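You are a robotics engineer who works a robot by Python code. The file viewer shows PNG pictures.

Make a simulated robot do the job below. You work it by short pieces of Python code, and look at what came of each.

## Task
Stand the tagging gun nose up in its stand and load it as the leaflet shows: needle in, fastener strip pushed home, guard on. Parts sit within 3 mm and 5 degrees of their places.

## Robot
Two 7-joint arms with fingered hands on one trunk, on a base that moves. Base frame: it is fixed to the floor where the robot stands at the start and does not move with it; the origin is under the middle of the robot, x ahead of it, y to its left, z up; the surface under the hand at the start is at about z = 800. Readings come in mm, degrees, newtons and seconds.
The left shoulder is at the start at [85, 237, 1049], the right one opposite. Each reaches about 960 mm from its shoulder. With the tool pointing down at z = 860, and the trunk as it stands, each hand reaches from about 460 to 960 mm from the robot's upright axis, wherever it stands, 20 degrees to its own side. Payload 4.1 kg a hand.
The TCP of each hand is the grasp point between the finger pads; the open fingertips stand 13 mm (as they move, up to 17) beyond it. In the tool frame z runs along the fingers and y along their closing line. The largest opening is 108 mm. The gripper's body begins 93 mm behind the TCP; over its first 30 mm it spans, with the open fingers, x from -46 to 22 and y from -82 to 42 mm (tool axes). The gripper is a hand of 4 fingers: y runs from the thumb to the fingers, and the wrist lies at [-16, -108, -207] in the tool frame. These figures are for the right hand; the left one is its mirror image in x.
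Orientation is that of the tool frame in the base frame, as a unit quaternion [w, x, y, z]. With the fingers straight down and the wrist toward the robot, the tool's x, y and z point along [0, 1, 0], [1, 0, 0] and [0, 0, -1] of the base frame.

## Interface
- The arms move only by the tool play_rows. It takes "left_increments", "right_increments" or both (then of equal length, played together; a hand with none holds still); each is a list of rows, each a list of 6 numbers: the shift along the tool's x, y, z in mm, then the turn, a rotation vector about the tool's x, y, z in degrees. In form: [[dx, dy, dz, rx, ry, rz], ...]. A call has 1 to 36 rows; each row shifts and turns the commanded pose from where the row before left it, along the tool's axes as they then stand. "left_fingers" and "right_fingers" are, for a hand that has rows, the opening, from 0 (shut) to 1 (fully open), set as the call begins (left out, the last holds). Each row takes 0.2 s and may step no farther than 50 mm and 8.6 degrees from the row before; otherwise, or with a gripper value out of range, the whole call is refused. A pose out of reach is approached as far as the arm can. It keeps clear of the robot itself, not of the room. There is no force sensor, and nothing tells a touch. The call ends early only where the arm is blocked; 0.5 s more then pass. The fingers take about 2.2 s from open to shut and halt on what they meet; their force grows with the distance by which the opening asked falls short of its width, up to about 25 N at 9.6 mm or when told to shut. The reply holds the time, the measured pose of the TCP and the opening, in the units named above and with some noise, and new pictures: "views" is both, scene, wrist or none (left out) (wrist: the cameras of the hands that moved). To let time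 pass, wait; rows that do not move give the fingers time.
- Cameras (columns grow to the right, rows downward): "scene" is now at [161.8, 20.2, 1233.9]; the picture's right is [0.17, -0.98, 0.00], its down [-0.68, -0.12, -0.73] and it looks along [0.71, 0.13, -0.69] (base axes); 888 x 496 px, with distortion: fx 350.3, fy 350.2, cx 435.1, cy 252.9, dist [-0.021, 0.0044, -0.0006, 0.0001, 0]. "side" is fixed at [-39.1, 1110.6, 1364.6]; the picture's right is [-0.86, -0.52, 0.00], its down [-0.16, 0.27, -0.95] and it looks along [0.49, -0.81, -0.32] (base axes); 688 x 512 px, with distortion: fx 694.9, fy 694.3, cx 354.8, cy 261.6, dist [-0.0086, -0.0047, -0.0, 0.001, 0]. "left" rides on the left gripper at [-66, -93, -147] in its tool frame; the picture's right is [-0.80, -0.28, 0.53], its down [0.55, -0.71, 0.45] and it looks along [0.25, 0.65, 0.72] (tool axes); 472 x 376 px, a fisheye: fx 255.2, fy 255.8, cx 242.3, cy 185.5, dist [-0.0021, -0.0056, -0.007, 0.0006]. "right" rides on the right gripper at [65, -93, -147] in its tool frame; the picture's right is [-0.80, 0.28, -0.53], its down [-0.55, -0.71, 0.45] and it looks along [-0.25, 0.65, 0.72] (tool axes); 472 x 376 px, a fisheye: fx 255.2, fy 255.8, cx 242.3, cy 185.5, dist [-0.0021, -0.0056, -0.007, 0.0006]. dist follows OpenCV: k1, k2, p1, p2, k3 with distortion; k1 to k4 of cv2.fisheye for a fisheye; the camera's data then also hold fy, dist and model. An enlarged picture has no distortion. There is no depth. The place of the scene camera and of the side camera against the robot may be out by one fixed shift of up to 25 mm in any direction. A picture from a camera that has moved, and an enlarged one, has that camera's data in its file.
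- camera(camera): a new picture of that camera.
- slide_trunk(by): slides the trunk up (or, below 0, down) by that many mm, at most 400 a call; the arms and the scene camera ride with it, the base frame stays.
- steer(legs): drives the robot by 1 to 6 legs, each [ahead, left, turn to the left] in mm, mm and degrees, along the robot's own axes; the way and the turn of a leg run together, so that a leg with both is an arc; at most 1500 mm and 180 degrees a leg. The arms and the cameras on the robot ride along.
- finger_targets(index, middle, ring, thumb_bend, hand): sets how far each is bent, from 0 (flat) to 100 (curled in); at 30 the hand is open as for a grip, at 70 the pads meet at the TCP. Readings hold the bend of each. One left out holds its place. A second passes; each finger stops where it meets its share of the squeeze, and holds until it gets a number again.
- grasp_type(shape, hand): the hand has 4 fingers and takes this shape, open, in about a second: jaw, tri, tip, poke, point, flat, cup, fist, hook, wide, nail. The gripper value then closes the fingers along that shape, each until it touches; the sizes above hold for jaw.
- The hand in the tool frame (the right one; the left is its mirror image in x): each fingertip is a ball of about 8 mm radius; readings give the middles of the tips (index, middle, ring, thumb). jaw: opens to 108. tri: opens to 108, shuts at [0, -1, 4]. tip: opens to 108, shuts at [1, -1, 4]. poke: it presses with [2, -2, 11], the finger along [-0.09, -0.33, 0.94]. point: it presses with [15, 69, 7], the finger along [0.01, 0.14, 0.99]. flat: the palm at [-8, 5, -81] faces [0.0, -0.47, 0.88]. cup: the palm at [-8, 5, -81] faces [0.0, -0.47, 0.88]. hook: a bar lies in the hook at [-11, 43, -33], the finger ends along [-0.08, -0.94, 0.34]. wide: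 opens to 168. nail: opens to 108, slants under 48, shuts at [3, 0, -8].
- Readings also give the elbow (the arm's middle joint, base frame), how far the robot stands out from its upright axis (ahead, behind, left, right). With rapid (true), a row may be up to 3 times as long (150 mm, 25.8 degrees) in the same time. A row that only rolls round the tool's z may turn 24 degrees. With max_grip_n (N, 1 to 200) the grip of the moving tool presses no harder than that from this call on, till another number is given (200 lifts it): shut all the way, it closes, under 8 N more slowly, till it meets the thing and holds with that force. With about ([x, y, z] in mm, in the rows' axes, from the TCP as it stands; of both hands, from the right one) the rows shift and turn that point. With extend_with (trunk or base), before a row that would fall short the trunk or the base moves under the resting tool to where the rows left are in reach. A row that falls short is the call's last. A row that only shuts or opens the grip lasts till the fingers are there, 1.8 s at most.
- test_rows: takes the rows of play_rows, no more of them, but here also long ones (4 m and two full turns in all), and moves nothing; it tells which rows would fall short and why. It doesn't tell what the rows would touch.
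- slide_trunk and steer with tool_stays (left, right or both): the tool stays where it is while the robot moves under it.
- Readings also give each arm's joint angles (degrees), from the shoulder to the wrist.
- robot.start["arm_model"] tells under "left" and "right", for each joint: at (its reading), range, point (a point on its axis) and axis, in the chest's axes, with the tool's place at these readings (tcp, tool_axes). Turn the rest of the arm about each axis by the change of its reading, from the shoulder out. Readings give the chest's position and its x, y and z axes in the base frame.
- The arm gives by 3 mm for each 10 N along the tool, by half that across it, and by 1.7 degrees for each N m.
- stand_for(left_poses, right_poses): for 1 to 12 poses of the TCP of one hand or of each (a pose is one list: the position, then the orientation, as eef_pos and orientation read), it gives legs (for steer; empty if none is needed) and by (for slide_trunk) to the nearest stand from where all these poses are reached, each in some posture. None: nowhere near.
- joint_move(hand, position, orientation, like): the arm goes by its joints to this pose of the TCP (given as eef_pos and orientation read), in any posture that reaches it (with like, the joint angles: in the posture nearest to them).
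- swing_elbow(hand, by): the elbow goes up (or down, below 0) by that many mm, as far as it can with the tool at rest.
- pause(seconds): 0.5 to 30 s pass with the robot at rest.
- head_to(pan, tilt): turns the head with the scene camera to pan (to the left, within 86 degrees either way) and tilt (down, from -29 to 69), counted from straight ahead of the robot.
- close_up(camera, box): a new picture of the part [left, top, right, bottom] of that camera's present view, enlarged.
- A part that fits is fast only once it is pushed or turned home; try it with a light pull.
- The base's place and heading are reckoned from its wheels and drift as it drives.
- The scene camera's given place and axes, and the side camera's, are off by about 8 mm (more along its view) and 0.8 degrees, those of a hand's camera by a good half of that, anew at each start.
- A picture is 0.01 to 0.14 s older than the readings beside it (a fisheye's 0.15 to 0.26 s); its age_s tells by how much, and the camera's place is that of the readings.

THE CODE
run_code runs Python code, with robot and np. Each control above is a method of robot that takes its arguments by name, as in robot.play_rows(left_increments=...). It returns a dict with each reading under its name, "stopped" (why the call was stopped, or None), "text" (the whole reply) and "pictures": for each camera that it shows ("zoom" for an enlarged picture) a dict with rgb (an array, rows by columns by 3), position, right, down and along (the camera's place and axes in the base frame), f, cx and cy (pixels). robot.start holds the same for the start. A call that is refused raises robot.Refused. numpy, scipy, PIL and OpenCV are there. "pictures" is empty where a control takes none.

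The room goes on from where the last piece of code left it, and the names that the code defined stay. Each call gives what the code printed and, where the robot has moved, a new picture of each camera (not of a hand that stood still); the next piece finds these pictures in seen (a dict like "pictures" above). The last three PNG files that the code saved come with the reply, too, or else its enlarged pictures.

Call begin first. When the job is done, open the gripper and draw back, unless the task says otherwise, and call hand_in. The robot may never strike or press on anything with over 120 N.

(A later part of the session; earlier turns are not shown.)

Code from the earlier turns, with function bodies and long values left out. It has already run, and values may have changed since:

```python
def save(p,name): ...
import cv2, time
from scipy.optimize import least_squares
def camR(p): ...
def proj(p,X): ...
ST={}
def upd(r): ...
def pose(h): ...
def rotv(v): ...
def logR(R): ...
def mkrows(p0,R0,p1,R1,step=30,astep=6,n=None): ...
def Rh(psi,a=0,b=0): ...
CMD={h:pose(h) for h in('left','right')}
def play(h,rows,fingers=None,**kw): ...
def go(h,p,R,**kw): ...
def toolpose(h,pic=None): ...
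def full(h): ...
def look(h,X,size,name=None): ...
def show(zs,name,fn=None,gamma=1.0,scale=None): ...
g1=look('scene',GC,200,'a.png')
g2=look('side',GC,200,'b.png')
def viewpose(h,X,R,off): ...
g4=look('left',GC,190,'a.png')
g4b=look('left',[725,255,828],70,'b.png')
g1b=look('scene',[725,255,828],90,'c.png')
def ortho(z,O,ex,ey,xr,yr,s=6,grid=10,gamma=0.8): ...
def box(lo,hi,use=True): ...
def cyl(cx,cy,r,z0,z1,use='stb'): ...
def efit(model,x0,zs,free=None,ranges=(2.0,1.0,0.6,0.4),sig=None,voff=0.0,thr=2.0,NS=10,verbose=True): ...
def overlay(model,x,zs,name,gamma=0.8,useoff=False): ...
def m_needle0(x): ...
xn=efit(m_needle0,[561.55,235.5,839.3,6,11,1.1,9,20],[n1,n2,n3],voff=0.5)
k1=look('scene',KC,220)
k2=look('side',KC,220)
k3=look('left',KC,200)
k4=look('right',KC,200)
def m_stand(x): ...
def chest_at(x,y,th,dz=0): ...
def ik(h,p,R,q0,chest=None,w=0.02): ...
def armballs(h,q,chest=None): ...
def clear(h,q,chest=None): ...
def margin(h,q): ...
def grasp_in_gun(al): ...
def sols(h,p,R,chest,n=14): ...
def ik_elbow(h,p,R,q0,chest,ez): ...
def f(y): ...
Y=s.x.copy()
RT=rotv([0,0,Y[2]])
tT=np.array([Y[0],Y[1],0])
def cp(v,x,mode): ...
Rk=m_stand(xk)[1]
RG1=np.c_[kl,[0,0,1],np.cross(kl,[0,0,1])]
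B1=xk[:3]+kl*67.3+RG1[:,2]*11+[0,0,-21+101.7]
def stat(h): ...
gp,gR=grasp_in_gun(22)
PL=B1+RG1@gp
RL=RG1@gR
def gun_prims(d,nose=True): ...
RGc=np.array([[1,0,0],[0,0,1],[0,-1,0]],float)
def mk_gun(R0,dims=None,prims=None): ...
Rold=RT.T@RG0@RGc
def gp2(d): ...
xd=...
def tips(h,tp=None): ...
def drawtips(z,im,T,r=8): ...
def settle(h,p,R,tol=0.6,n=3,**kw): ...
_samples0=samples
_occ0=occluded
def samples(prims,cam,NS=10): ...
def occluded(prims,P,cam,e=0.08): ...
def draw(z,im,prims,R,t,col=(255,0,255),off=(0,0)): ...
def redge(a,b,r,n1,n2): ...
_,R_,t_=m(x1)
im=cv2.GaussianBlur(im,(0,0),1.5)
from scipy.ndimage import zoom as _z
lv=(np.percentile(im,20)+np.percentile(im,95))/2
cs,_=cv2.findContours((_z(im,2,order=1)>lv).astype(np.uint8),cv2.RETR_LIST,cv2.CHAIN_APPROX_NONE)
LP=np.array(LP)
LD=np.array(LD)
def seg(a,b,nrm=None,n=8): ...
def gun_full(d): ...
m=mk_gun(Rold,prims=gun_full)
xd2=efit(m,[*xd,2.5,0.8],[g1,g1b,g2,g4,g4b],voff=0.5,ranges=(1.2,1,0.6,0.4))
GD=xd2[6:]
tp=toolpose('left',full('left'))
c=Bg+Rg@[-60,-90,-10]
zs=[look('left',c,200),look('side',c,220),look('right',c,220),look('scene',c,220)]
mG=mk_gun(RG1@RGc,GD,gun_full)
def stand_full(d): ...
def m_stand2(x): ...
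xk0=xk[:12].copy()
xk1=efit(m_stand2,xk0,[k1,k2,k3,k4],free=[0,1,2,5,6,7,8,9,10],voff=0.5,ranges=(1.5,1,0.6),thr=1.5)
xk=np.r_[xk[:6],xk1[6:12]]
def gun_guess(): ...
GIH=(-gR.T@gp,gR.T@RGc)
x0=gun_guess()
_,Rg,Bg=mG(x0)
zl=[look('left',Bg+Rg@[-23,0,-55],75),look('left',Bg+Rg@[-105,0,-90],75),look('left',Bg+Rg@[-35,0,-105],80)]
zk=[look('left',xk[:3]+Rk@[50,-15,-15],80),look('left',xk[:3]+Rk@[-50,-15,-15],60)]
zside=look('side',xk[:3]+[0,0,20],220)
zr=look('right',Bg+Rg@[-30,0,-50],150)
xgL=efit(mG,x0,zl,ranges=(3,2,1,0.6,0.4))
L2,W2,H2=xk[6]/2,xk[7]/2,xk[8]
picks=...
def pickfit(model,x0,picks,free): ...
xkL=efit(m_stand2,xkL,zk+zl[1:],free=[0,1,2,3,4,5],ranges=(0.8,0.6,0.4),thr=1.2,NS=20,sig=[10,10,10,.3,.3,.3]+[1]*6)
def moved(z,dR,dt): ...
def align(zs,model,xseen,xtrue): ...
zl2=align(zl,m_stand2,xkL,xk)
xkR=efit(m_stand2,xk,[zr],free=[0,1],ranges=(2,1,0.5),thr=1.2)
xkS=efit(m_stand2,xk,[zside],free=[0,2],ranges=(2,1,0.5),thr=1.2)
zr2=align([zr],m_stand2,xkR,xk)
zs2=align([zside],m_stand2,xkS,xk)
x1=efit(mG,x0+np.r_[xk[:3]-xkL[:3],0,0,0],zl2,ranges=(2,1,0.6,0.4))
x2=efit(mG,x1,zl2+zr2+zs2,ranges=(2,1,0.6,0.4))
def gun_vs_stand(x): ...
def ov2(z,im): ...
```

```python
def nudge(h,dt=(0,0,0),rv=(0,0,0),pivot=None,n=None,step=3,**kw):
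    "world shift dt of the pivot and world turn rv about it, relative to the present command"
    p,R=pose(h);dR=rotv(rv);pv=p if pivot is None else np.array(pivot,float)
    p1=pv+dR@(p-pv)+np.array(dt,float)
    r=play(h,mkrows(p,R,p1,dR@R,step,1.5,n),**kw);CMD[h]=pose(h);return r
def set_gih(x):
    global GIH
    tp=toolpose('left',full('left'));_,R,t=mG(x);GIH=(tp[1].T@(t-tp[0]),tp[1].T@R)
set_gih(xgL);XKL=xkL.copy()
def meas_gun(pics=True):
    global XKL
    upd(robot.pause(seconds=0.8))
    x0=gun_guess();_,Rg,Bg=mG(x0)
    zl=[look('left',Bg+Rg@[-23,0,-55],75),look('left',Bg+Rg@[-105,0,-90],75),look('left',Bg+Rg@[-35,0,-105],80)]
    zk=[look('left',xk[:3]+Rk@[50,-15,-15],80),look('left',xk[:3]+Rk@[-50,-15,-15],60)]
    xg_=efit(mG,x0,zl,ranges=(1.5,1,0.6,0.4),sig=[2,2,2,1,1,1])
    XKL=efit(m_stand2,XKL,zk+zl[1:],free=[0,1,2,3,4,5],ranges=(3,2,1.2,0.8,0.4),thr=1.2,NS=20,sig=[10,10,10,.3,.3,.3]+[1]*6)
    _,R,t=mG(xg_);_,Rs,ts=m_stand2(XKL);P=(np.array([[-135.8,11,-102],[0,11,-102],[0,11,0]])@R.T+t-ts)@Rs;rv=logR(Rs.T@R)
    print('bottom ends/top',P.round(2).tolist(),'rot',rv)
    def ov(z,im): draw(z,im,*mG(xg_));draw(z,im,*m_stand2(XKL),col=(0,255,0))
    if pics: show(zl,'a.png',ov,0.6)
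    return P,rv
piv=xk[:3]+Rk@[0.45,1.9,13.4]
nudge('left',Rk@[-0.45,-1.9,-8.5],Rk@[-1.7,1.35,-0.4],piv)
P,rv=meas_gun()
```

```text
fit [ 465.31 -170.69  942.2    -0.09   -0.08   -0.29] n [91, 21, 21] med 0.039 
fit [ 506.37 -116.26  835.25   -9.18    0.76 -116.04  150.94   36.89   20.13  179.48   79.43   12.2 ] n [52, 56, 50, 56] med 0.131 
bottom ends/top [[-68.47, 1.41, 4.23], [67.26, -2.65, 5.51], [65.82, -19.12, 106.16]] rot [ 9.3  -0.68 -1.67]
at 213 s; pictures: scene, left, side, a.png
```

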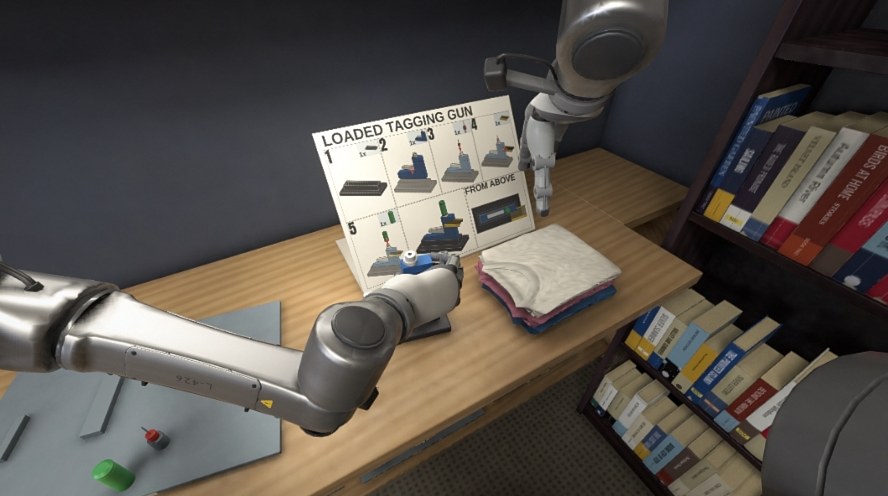

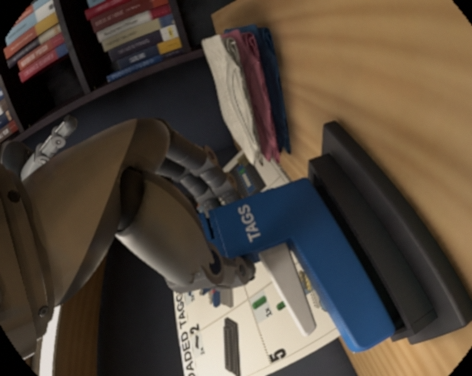

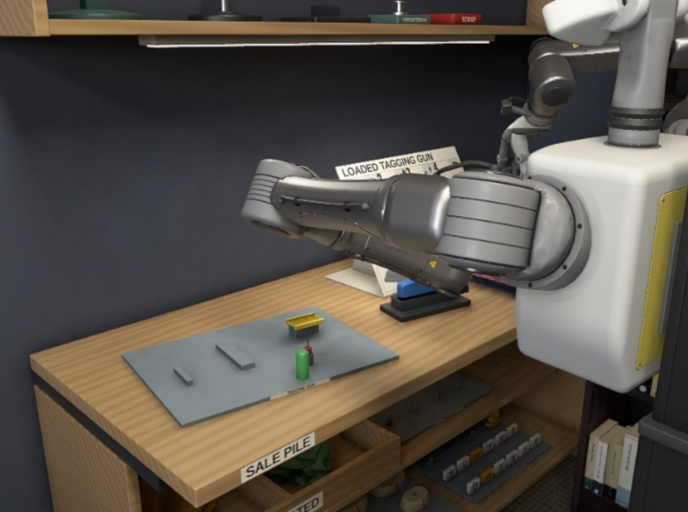

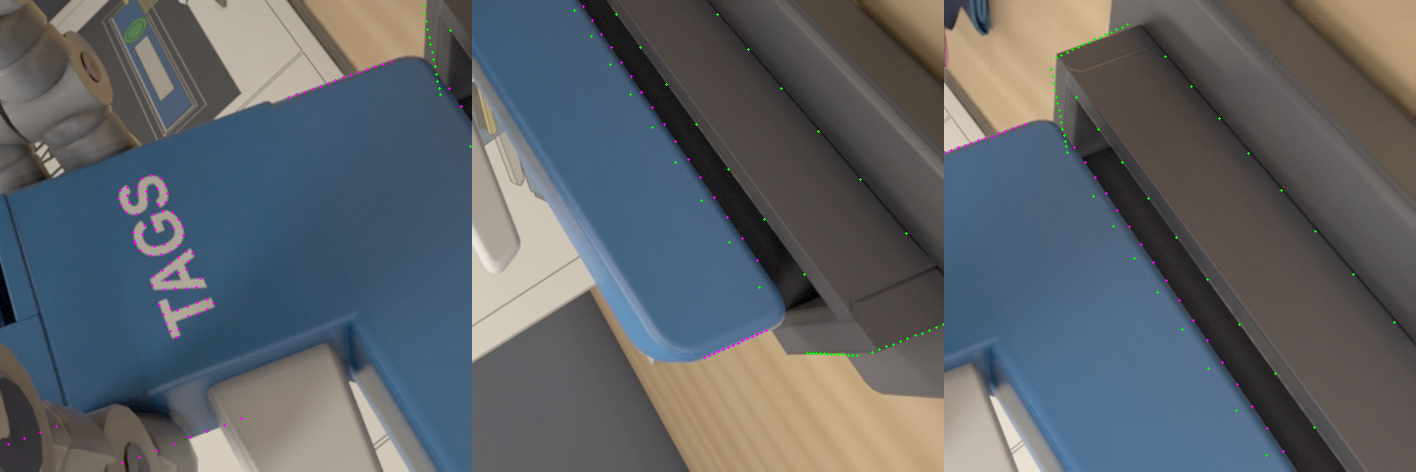

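```python
def nomask(z,kind):
    hsv=cv2.cvtColor(z['rgb'],cv2.COLOR_RGB2HSV);Hh,S,V=hsv[...,0].astype(int),hsv[...,1],hsv[...,2]
    m={'blue':(Hh>95)&(Hh<125)&(S>90)&(V>25),'yellow':(Hh>19)&(Hh<35)&(S>140),'red':((Hh<8)|(Hh>170))&(S>120),'green':(Hh>45)&(Hh<80)&(S>80)}[kind]
    return m.astype(np.uint8)
def without(z,kind,d=9):
    q=dict(z);q['mask']=1-cv2.dilate(nomask(z,kind),np.ones((d,d),np.uint8));return q
def near(z,kind,d=15):
    q=dict(z);q['mask']=cv2.dilate(nomask(z,kind),np.ones((d,d),np.uint8));return q
XKL=xkL.copy();XKL[3:5]=0
def meas_gun(pics=True,wait=0.8):
    global XKL
    if wait: upd(robot.pause(seconds=wait))
    x0=gun_guess();_,Rg,Bg=mG(x0)
    zl=[look('left',Bg+Rg@[-23,0,-55],75),look('left',Bg+Rg@[-105,0,-90],75),look('left',Bg+Rg@[-35,0,-105],80)]
    zk=[look('left',xk[:3]+Rk@[50,-15,-15],80),look('left',xk[:3]+Rk@[-50,-15,-15],60)]
    xg_=efit(mG,x0,[near(z,'blue',25) for z in zl],ranges=(1.5,1,0.6,0.4),sig=[2,2,2,1,1,1])
    XKL=efit(m_stand2,XKL,[without(z,'blue') for z in zk+zl[1:]],free=[0,1,2,5],ranges=(2,1.2,0.8,0.4),thr=1.2,NS=20)
    _,R,t=mG(xg_);_,Rs,ts=m_stand2(XKL);P=(np.array([[-135.8,11,-102],[0,11,-102],[0,11,0]])@R.T+t-ts)@Rs;rv=logR(Rs.T@R)
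    print('bottom ends/top',P.round(2).tolist(),'rot',rv)
    def ov(z,im): draw(z,im,*mG(xg_));draw(z,im,*m_stand2(XKL),col=(0,255,0))
    if pics: show(zl,'a.png',ov,0.6)
    return P,rv
P,rv=meas_gun(wait=0)
```

```text
fit [ 465.32 -170.7   942.2    -0.09   -0.08   -0.27] n [87, 21, 21] med 0.037 
fit [ 506.65 -116.36  835.78    0.      0.   -117.56  150.94   36.89   20.13  179.48   79.43   12.2 ] n [66, 57, 51, 56] med 0.026 
bottom ends/top [[-68.4, -0.01, 4.34], [67.4, -0.3, 4.44], [67.32, -0.49, 106.44]] rot [ 0.11 -0.04 -0.12]
at 213 s; pictures: a.png
```

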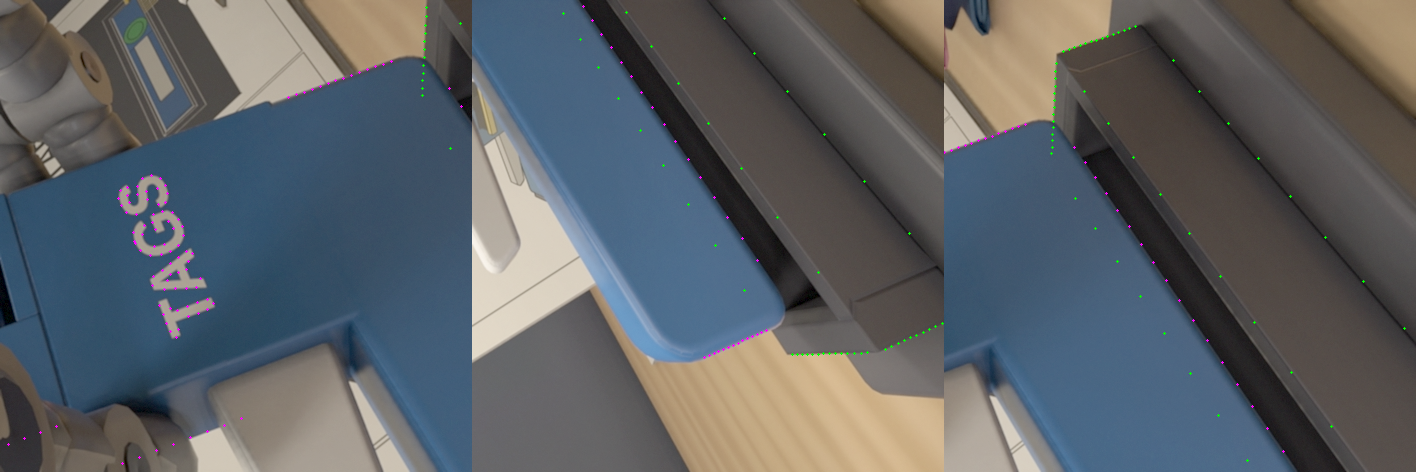

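```python
nudge('left',Rk@[0.4,0.1,-14],step=2)
P,rv=meas_gun();print(pose('left')[0],ST['left_fingertips']);stat('left')
```

```text
fit [ 466.12 -170.66  926.86    0.29    0.2     0.02] n [86, 9, 9] med 0.026 
fit [ 507.69 -115.92  835.07    0.      0.   -118.08  150.94   36.89   20.13  179.48   79.43   12.2 ] n [50, 48, 50, 55] med 0.028 
bottom ends/top [[-68.34, -2.07, -9.88], [67.45, -0.45, -10.27], [67.73, 0.09, 91.73]] rot [-0.31  0.16  0.68]
[ 484.5 -153.7  895.6] [[-9.3, 27.7, 3.6], [10.0, 27.4, 4.0], [28.1, 27.0, -0.1], [2.2, -28.1, 3.5]]
left [  83.   21. -104.  118.  -11.  -64.   33.] elbow [572.3, 278.3, 1087.9] {'table': 65, 'shelf': 198, 'wall': 308, 'book': 620}
at 216 s; pictures: scene, left, side, a.png
```

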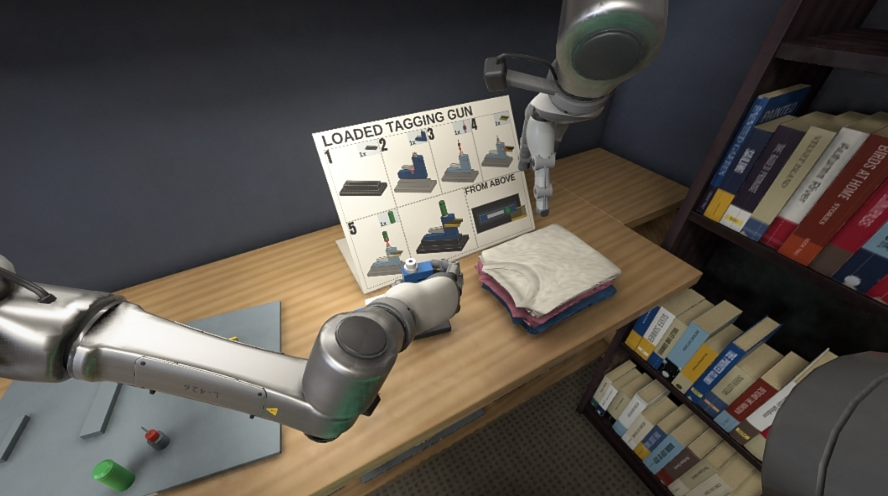

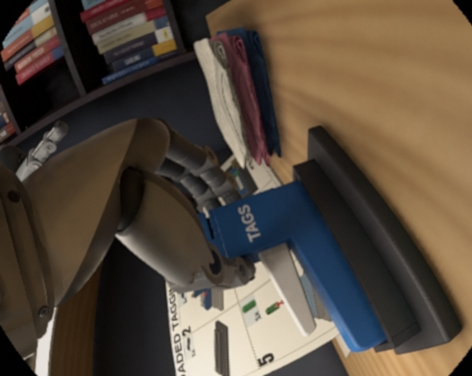

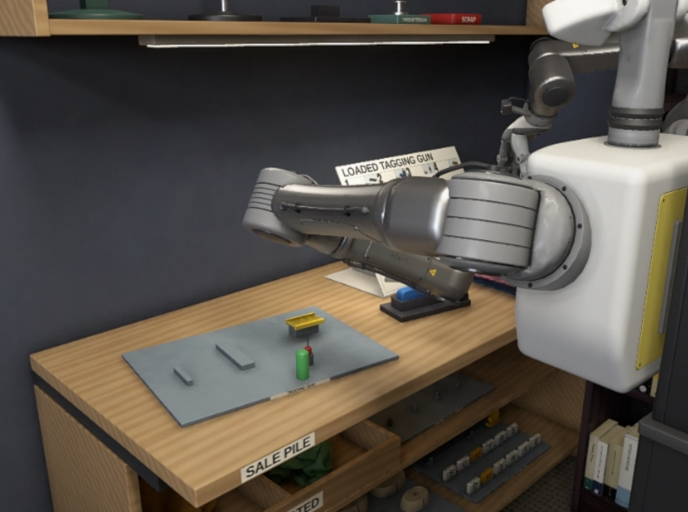

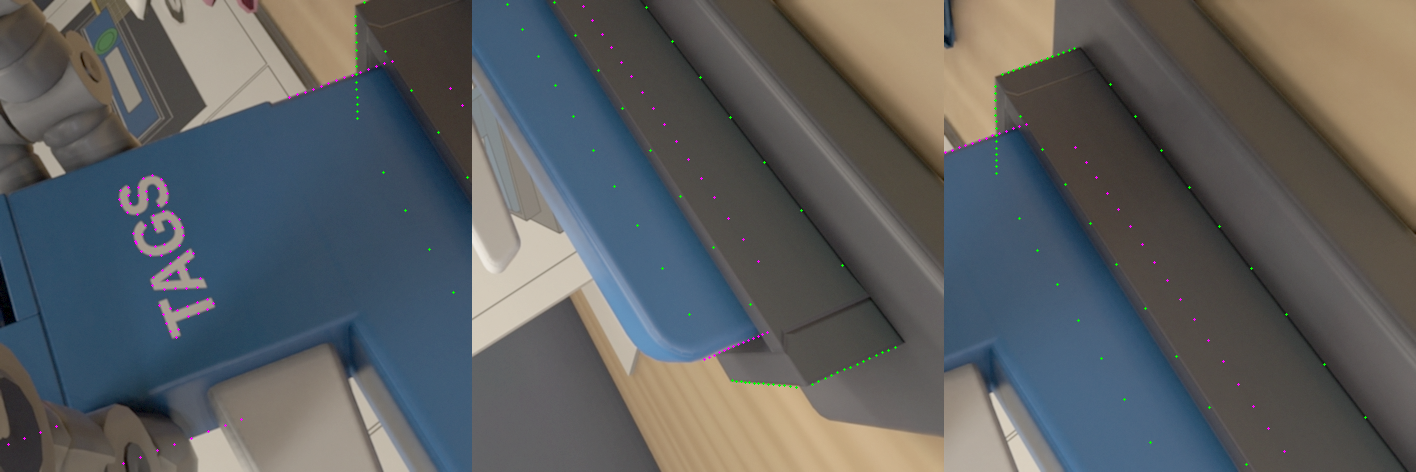

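```python
nudge('left',Rk@[0,0,-9],step=2)
P,rv=meas_gun(False);print(pose('left')[0])
nudge('left',Rk@[0,0,-3],step=1)
P,rv=meas_gun();print(pose('left')[0],ST['left_fingertips']);stat('left')
```

```text
fit [ 465.29 -169.74  918.67   -0.04    0.04    0.19] n [83, 3, 4] med 0.027 
fit [ 506.28 -114.76  835.35    0.      0.   -117.59  150.94   36.89   20.13  179.48   79.43   12.2 ] n [49, 50, 50, 52] med 0.027 
bottom ends/top [[-68.06, -0.77, -18.81], [67.73, 0.12, -18.68], [67.64, 0.14, 83.32]] rot [-0.02 -0.05  0.37]
[ 482.9 -153.1  887. ]
fit [ 465.08 -170.92  916.8     0.25   -0.16    0.04] n [82, 2, 4] med 0.027 
fit [ 506.22 -116.    835.17    0.      0.   -117.57  150.94   36.89   20.13  179.48   79.43   12.2 ] n [49, 55, 59, 55] med 0.018 
bottom ends/top [[-68.63, -0.47, -19.68], [67.17, 0.0, -20.37], [67.69, -0.05, 81.63]] rot [0.03 0.29 0.2 ]
[ 482.9 -154.1  885. ] [[-9.3, 27.7, 3.6], [10.0, 27.4, 4.0], [28.1, 27.0, -0.1], [2.2, -28.1, 3.5]]
left [  83.   21. -105.  117.  -12.  -64.   34.] elbow [573.8, 279.1, 1082.4] {'table': 56, 'shelf': 202, 'wall': 309, 'book': 619}
at 220 s; pictures: scene, left, side, a.png
```

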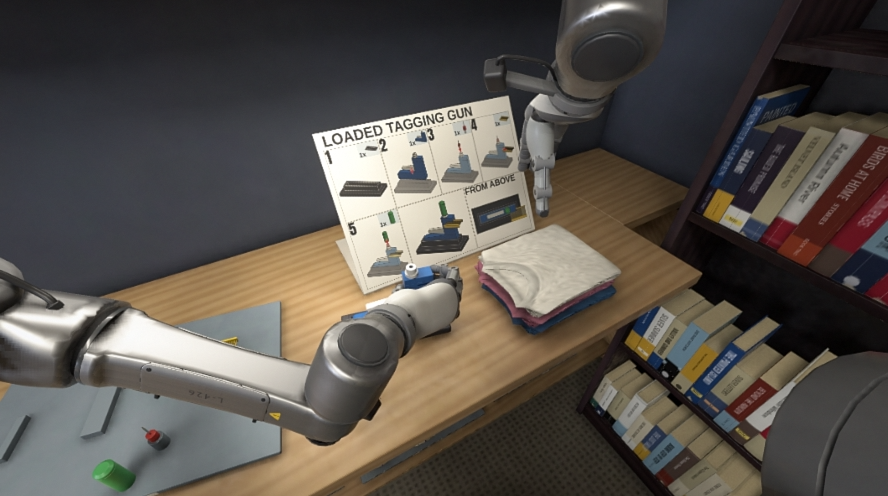

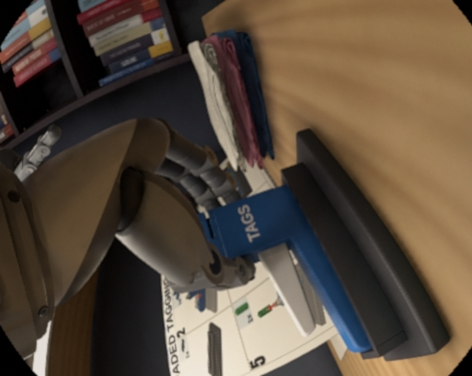

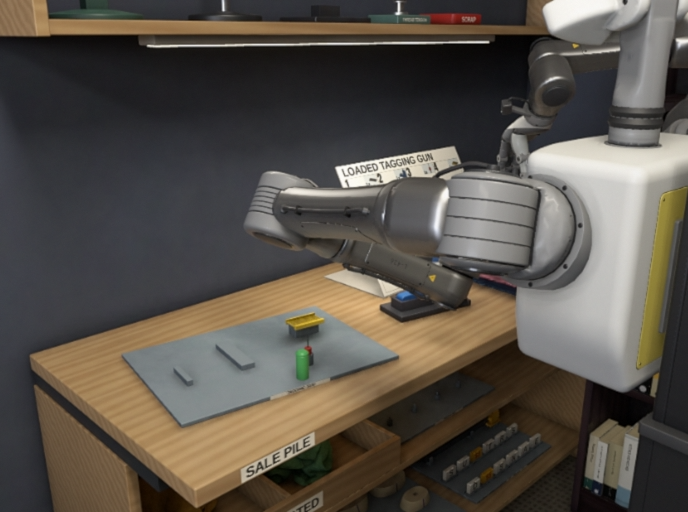

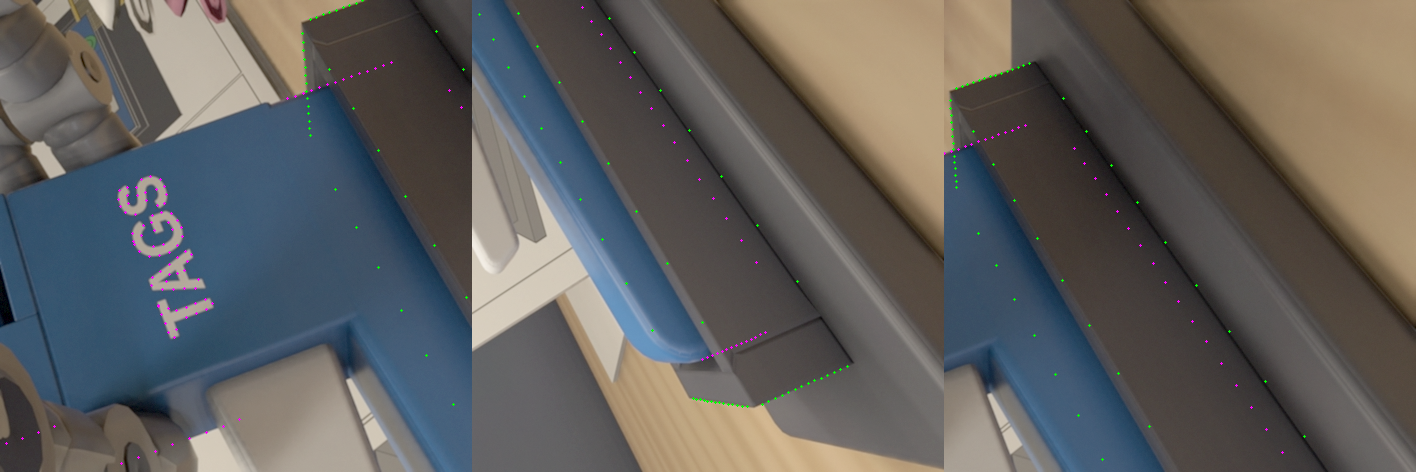

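```python
nudge('left',[0,0,-3],step=1)
P,rv=meas_gun(False);print(pose('left')[0],ST['left_fingertips'])
nudge('left',[0,0,3.5],step=1)
P,rv=meas_gun();print(pose('left')[0],ST['left_fingertips'])
```

```text
fit [ 464.57 -170.86  916.42    0.23   -0.39    0.1 ] n [82, 2, 3] med 0.028 
fit [ 506.03 -115.94  834.91    0.      0.   -117.57  150.94   36.89   20.13  179.48   79.43   12.2 ] n [48, 55, 56, 50] med 0.037 
bottom ends/top [[-68.66, -0.5, -19.53], [67.14, 0.09, -20.44], [67.82, -0.34, 81.56]] rot [0.24 0.38 0.25]
[ 483.1 -154.3  884.5] [[-7.8, 27.1, 4.1], [10.0, 27.4, 4.0], [28.1, 27.0, -0.1], [2.2, -28.1, 3.5]]
fit [ 464.95 -170.88  917.48    0.13   -0.29    0.07] n [82, 2, 3] med 0.024 
fit [ 506.21 -116.11  835.81    0.      0.   -117.5   150.94   36.89   20.13  179.48   79.43   12.2 ] n [50, 56, 59, 54] med 0.027 
bottom ends/top [[-68.64, -0.31, -19.7], [67.15, 0.06, -20.29], [67.6, -0.3, 81.7]] rot [0.2  0.25 0.16]
[ 483.6 -154.4  885.5] [[-9.2, 27.4, 4.5], [10.0, 27.4, 4.0], [28.1, 27.0, -0.1], [2.2, -28.1, 3.5]]
at 224 s; pictures: scene, side, a.png
```

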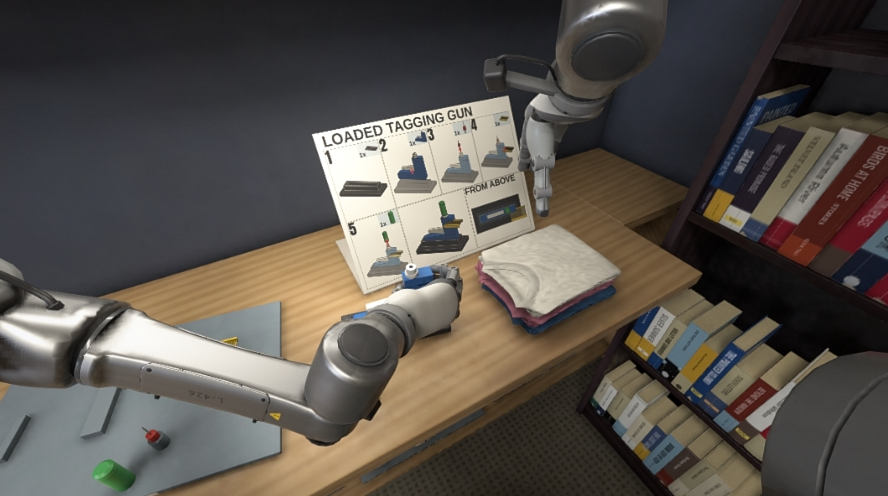

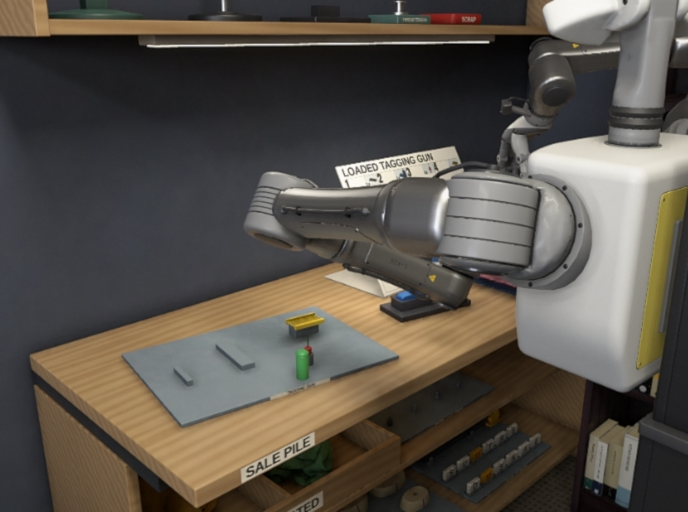

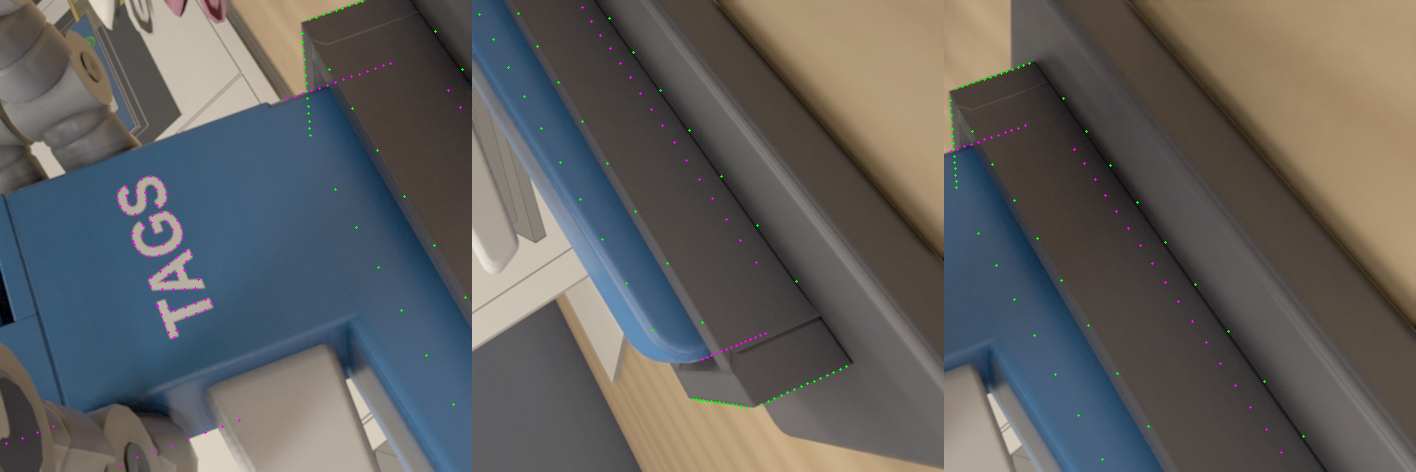

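```python
play('left',[[0]*6]*6,fingers=0.68);upd(robot.pause(seconds=0.5));print(ST['left_grip_width'],ST['left_fingertips'])
p,R=pose('left');go('left',p-45*R[:,2]+[0,0,12],R,step=8);stat('left')
p,R=pose('left');go('left',p+[0,30,90],R,step=15);stat('left')
go('left',[560,30,1040],Rh(-85,-15,15));stat('left')
go('left',[600,140,1000],Rh(-60));stat('left')
```

```text
74.3 [[-8.9, 43.9, 4.7], [10.2, 44.7, 4.6], [27.9, 45.5, -0.5], [5.2, -45.6, 2.9]]
left at [ 447.2 -136.2  914.7] err [ 0.56 -0.36  0.67] ang [ 0.06 -0.01 -0.09] w 74.3 elbow [569.6, 268.6, 1095.6]
left [  85.   20. -104.  125.   -9.  -72.   32.] elbow [569.6, 268.6, 1095.6] {'table': 85, 'shelf': 189, 'wall': 306, 'book': 627}
left at [ 447.  -104.9 1005. ] err [-0.2  1.3  0.3] ang [-0.02  0.07  0.27] w 74.3 elbow [580.7, 293.2, 1171.7]
left [ 93.  28. -98. 136.   2. -74.  31.] elbow [580.7, 293.2, 1171.7] {'table': 175, 'shelf': 128, 'wall': 307, 'book': 656}
left at [ 558.    27.2 1041.3] err [-2.  -2.8  1.3] ang [ 0.23 -0.15 -0.28] w 74.3 elbow [561.4, 520.9, 1211.6]
left [ 88.  62. -78. 139.  48. -47.  47.] elbow [561.4, 520.9, 1211.6] {'table': 296, 'shelf': 160, 'wall': 379, 'book': 778}
left at [601.2 143.2 999.1] err [ 1.2  3.2 -0.9] ang [-0.39  0.13  0.02] w 74.3 elbow [522.1, 586.6, 1233.9]
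left [ 89.  74. -81. 138.  70. -52.  52.] elbow [522.1, 586.6, 1233.9] {'table': 311, 'shelf': 139, 'wall': 346, 'book': 839}
at 235 s; pictures: scene, left, side
```

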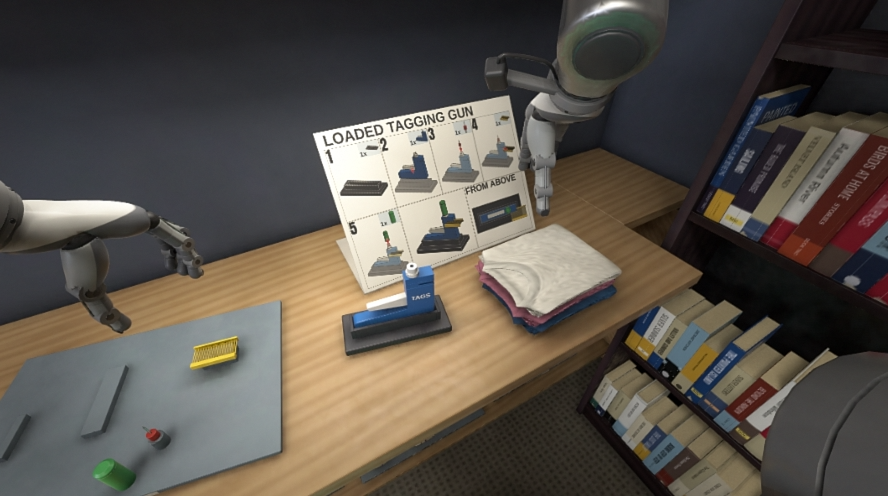

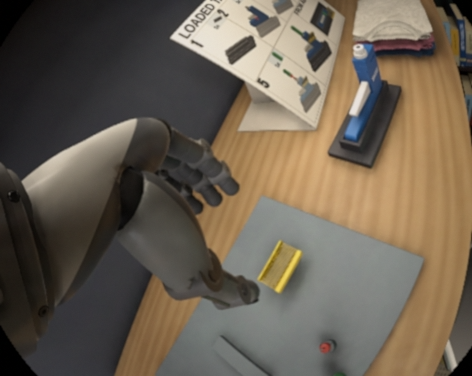

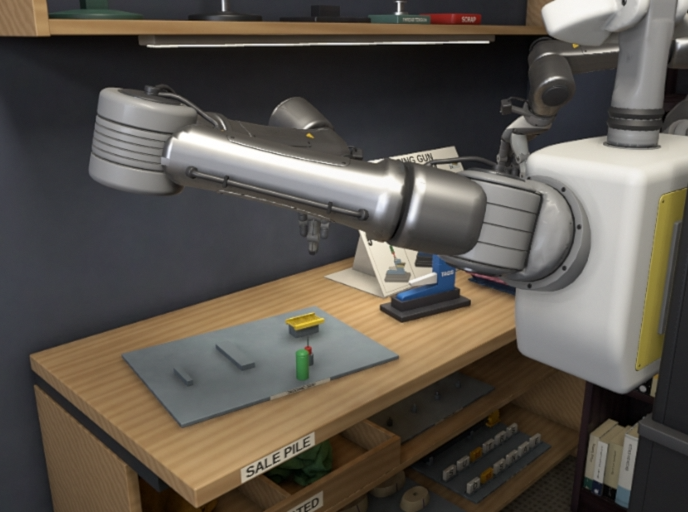

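```python
xG=np.r_[B1+[0,0,0.5],0,0,0];_,Rg,Bg=mG(xG);NOSE=Bg+Rg@[GD[4],11,GD[8]]
upd(robot.grasp_type(shape='fist',hand='left'))
ROBS=Rh(-100,-30,0);POBS=viewpose('left',NOSE,ROBS,[-90,35,75]);print(NOSE,POBS)
go('left',POBS+[0,80,30],ROBS);stat('left');go('left',POBS,ROBS,step=15);stat('left')
upd(robot.head_to(pan=-27,tilt=38));upd(robot.pause(seconds=1))
c=NOSE-[0,0,25]
zs=[look('scene',c,130),look('left',c,100),look('right',c,100),look('side',c,150)]
xG=efit(mG,xG,[near(z,'blue',61) for z in zs[:3]],voff=0.5,ranges=(2,1.5,1,0.6,0.4));gun_vs_stand(xG)
overlay(mG,xG,zs[:2],'a.png',useoff=True);show(zs[2:],'b.png',gamma=0.8)
_,Rg,Bg=mG(xG);NOSE=Bg+Rg@[GD[4],11,GD[8]];print(NOSE)
zn=[look('left',NOSE,40),look('right',NOSE,40),look('scene',NOSE,60)]
save(np.hstack([ortho(z,NOSE,Rg[:,0],Rg[:,1],(-11,11),(-11,11),s=20,grid=2,gamma=1.3) for z in zn]),'c.png')
```

```text
[ 491.21 -146.72  931.84] [591.62 -95.57 979.29]
left at [ 591.6  -18.1 1005.8] err [-0.02 -2.53 -3.49] ang [0.59 0.03 0.12] w 0.0 elbow [571.2, 509.0, 1170.9]
left [ 81.  58. -73. 119. 106. -20. -14.] elbow [571.2, 509.0, 1170.9] {'table': 258, 'shelf': 150, 'wall': 249, 'book': 808}
left at [593.1 -94.6 981. ] err [1.48 0.97 1.71] ang [ 0.24  0.14 -0.02] w 0.0 elbow [590.7, 435.4, 1160.6]
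left [ 84.  47. -80. 110.  99. -15.  -8.] elbow [590.7, 435.4, 1160.6] {'table': 232, 'shelf': 152, 'wall': 226, 'book': 735}
fit [ 466.57 -170.61  916.03    0.01    0.04   -0.06] n [232, 159, 193] med 0.079 ('off', [[-0.74, 0.31], [-0.22, -0.45], [-0.13, 0.05]])
bottom ends / top in stand frame [[-67.9, 0.19, -20.76], [67.9, 0.05, -20.74], [67.89, 0.12, 81.26]] rot [-0.04 -0.01 -0.06]
[ 491.09 -147.32  931.89]
at 243 s; pictures: scene, left, side, a.png, b.png, c.png
```

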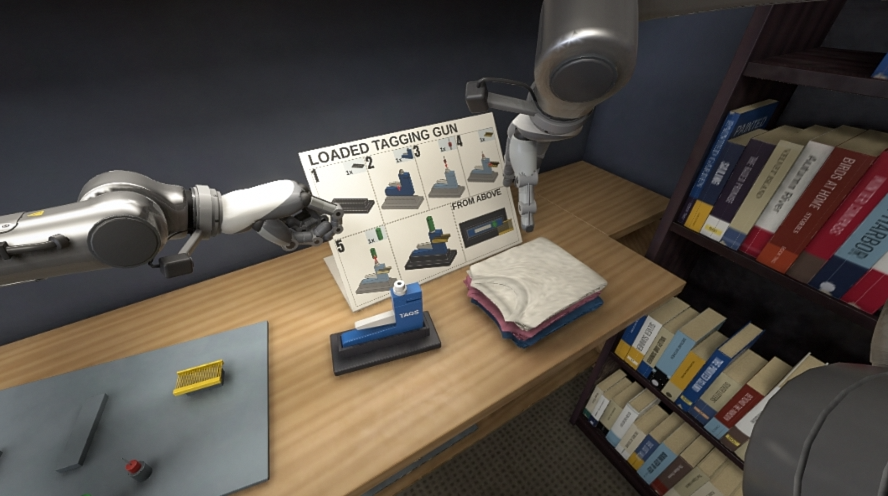

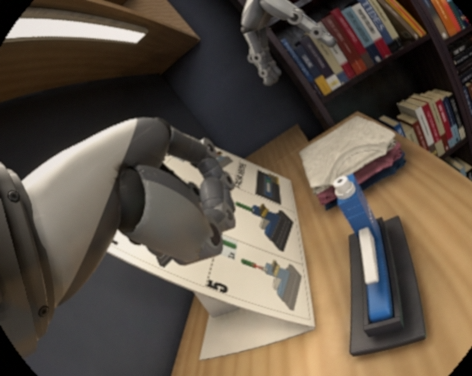

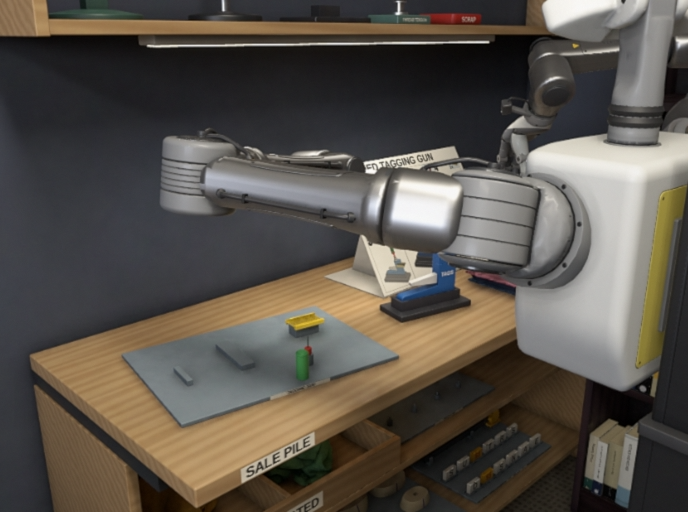

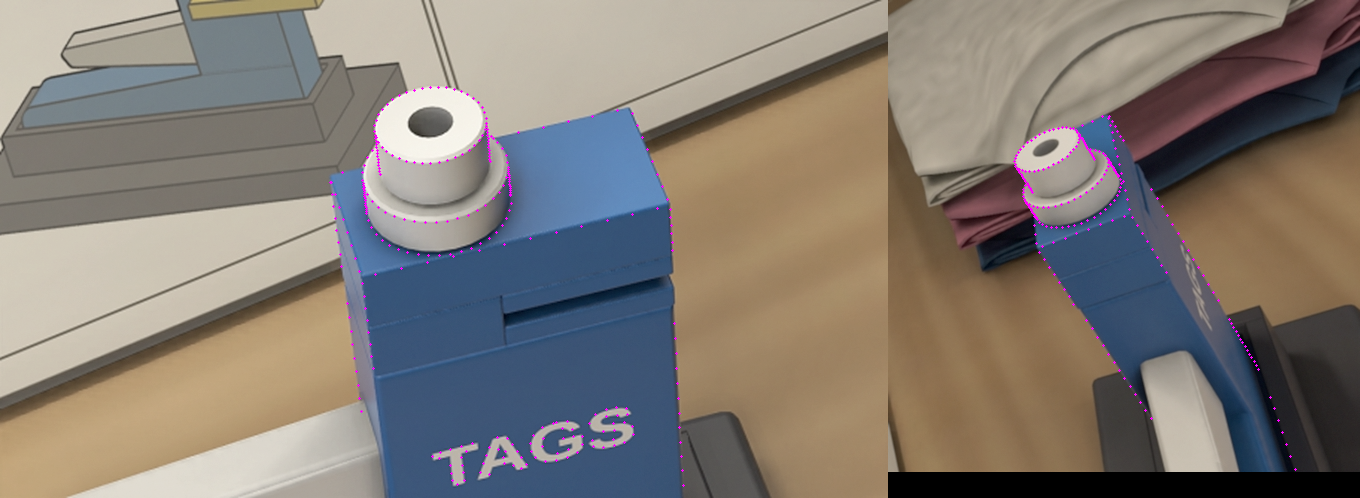

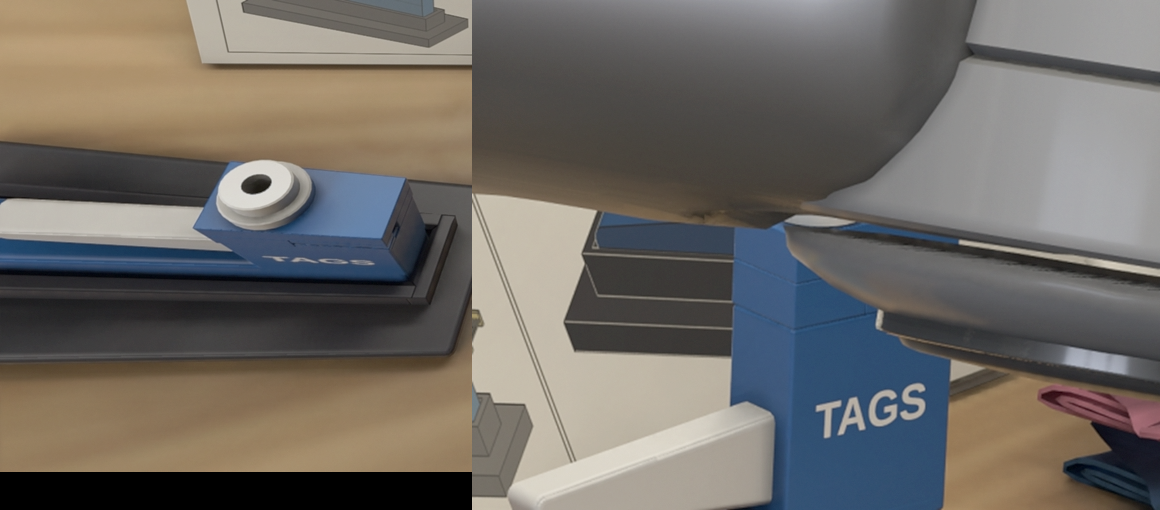

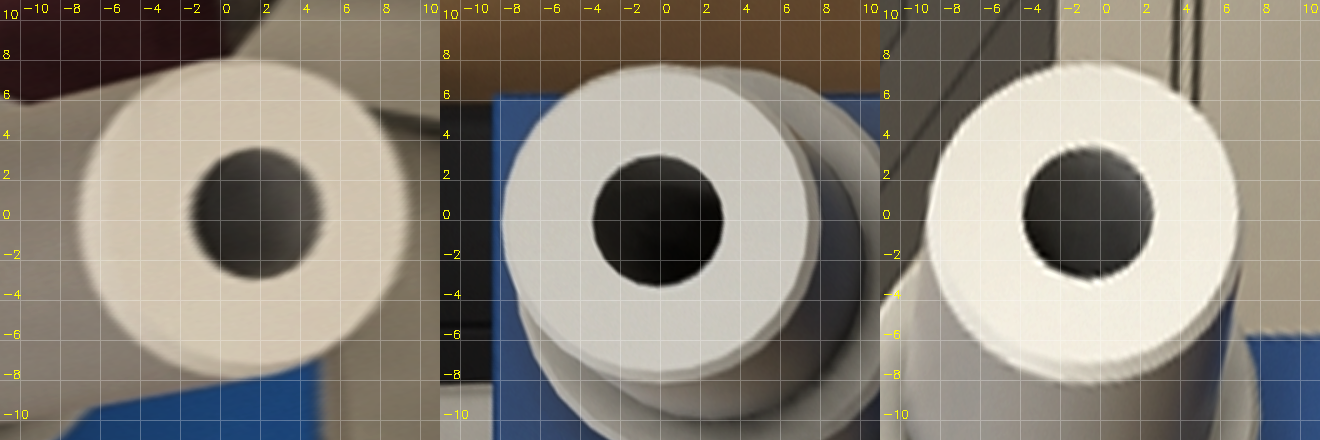

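```python
go('left',POBS+[20,150,30],ROBS);go('left',[740,330,1000],Rh(-85,-10,0));stat('left')
upd(robot.grasp_type(shape='tip',hand='right'))
RN=Rh(0)
go('right',[500,-100,1040],Rh(-20),fingers=0.25);stat('right')
go('right',[xn[0],xn[1]-60,980],RN);stat('right')
go('right',[xn[0],xn[1],900],RN,step=15);stat('right');print(ST['right_fingertips'])
upd(robot.head_to(pan=22,tilt=48))
```

```text
left at [ 610.6   55.4 1006.8] err [-1.02  0.97 -2.49] ang [-0.62 -0.08  0.18] w 0.0 elbow [542.8, 571.6, 1147.2]
left at [ 742.4  328.  1000.1] err [ 2.4 -2.   0.1] ang [-0.11 -0.05 -0.28] w 0.0 elbow [462.3, 670.3, 1192.1]
left [ 65.  86. -54. 102. 128. -57. -43.] elbow [462.3, 670.3, 1192.1] {'table': 301, 'shelf': 70, 'wall': 225, 'book': 1029}
right at [ 500.3 -101.3 1039.2] err [ 0.3 -1.3 -0.8] ang [-0.23  0.12  0.05] w 25.0 elbow [210.2, -318.6, 1385.5]
right [ 127.   66. -109.  122.  -98.   61.  -94.] elbow [210.2, -318.6, 1385.5] {'table': 356, 'shelf': 110, 'wall': 360, 'book': 214}
right at [563.1 173.2 981.7] err [ 0.27 -1.87  1.7 ] ang [0.16 0.   0.08] w 24.9 elbow [374.1, -115.5, 1364.1]
right [ 124.   26.  -99.  103. -100.   57.  -87.] elbow [374.1, -115.5, 1364.1] {'table': 298, 'shelf': 137, 'wall': 365, 'book': 456}
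right at [563.6 236.9 899.3] err [ 0.77  1.83 -0.7 ] ang [0.   0.16 0.  ] w 24.9 elbow [409.4, -40.8, 1313.7]
right [ 120.   12. -101.   96. -106.   57.  -78.] elbow [409.4, -40.8, 1313.7] {'table': 217, 'shelf': 129, 'wall': 382, 'book': 483}
[[0.9, 19.9, 4.2], [-10.7, -4.0, -50.7], [-26.8, -7.4, -59.5], [-1.5, -21.8, 4.2]]
at 258 s; pictures: scene, right, left, side
```

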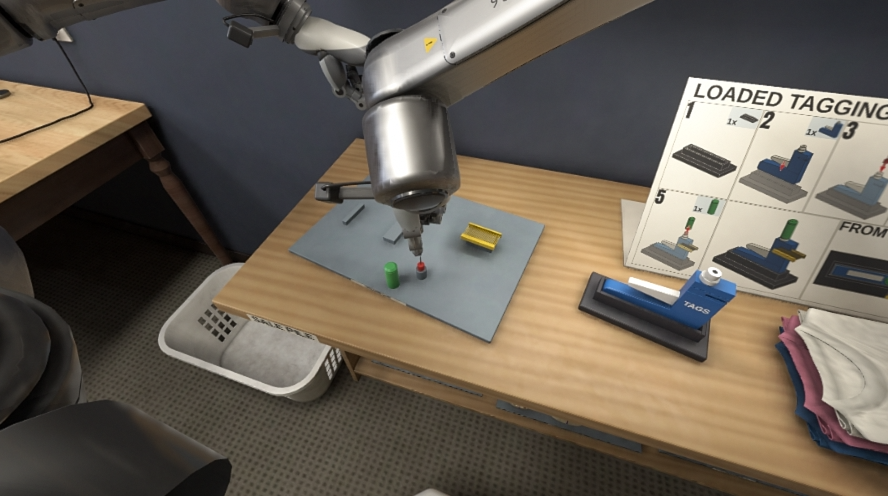

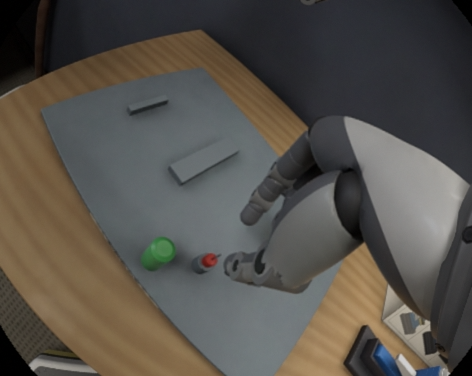

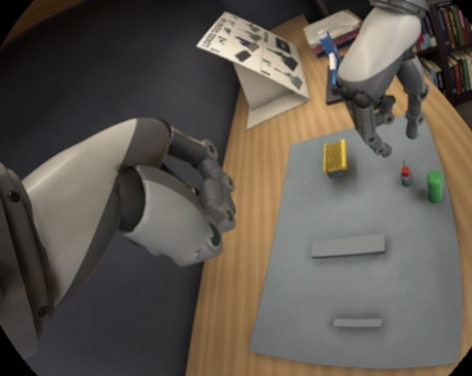

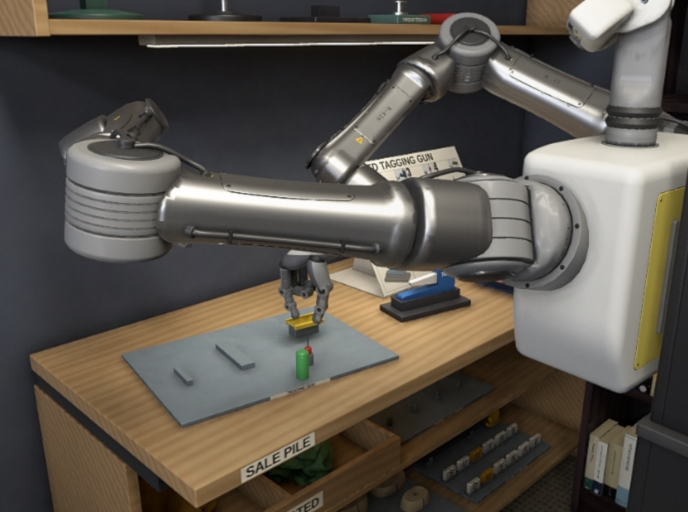

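```python
def mN(x): return m_needle0(np.r_[x[:3],xn[3:]])
log=[];cum=np.zeros(3)
def obs():
    upd(robot.pause(seconds=0.8))
    z=look('right',xn[:3]-[0,0,8],50);x=efit(mN,xn[:3],[z],free=[0,1],ranges=(2.5,1.2,0.6,0.3),verbose=False)
    P,R=toolpose('right',full('right'))
    # true place of the hand (at the same height) = reading - (seen - true)
    log.append(np.r_[cum,pose('right')[0],P,P-(x-xn[:3]),logR(R@RN.T)]);l=log[-1]-log[0]
    print('cmd',cum,'tcp',l[3:6],'avg',l[6:9],'true',l[9:12],'rot',l[12:])
obs()
for d in [(0,0,0),(0.5,0,0),(0.5,0,0),(0.5,0,0),(-0.5,0,0),(-0.5,0,0),(0,0.5,0),(0,0.5,0),(0,-0.5,0),(0,-2,0),(0,2,0),(0,0,-3),(0,0,-3),(0,0,6)]:
    nudge('right',d);cum=cum+d;obs()
save(np.zeros((8,8),np.uint8),'a.png')
```

```text
cmd [0. 0. 0.] tcp [0. 0. 0.] avg [0. 0. 0.] true [0. 0. 0.] rot [0. 0. 0.]
cmd [0. 0. 0.] tcp [0. 0. 0.] avg [ 0. -0.  0.] true [-0.02  0.02  0.  ] rot [-0. -0.  0.]
cmd [0.5 0.  0. ] tcp [ 0.4 -0.4  0.1] avg [ 0.4 -0.4  0.1] true [ 0.36 -0.38  0.1 ] rot [-0. -0. -0.]
cmd [1. 0. 0.] tcp [ 0.4 -0.4  0. ] avg [ 0.4  -0.4   0.05] true [ 0.37 -0.39  0.05] rot [-0. -0.  0.]
cmd [1.5 0.  0. ] tcp [ 0.4 -0.4  0. ] avg [ 0.4  -0.4   0.05] true [ 0.37 -0.38  0.05] rot [-0. -0.  0.]
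cmd [1. 0. 0.] tcp [ 0.4 -0.4  0. ] avg [ 0.4  -0.4   0.05] true [ 0.39 -0.39  0.05] rot [0. 0. 0.]
cmd [0.5 0.  0. ] tcp [ 0.4 -0.4  0. ] avg [ 0.4  -0.4   0.05] true [ 0.37 -0.38  0.05] rot [-0. -0.  0.]
cmd [0.5 0.5 0. ] tcp [0.3 1.1 0.4] avg [0.71 0.64 0.88] true [-0.01  0.97  0.88] rot [-0.04  0.05  0.04]
cmd [0.5 1.  0. ] tcp [0.3 1.1 0.4] avg [0.7  0.63 0.93] true [0.   0.95 0.93] rot [-0.04  0.05  0.04]
cmd [0.5 0.5 0. ] tcp [0.3 1.1 0.4] avg [0.7  0.64 0.93] true [-0.02  0.95  0.93] rot [-0.04  0.05  0.04]
cmd [ 0.5 -1.5  0. ] tcp [ 0.9 -1.4  1.5] avg [ 1.17 -1.36  1.53] true [-0.32 -1.25  1.53] rot [0.04 0.12 0.05]
cmd [0.5 0.5 0. ] tcp [0.9 0.4 1.6] avg [0.67 0.39 1.75] true [-0.1   0.57  1.75] rot [-0.04  0.15  0.1 ]
cmd [ 0.5  0.5 -3. ] tcp [-0.6  1.3 -1.5] avg [ 0.1   1.34 -1.09] true [-0.04  1.26 -1.09] rot [-0.02 -0.    0.08]
cmd [ 0.5  0.5 -6. ] tcp [ 0.4  0.1 -4.6] avg [ 0.44 -0.18 -4.29] true [ 0.21  0.43 -4.29] rot [ 0.02  0.04 -0.01]
cmd [0.5 0.5 0. ] tcp [1.2 0.8 0. ] avg [1.38 0.23 1.48] true [0.36 0.03 1.48] rot [-0.06  0.06  0.02]
at 278 s; pictures: scene, side, a.png
```

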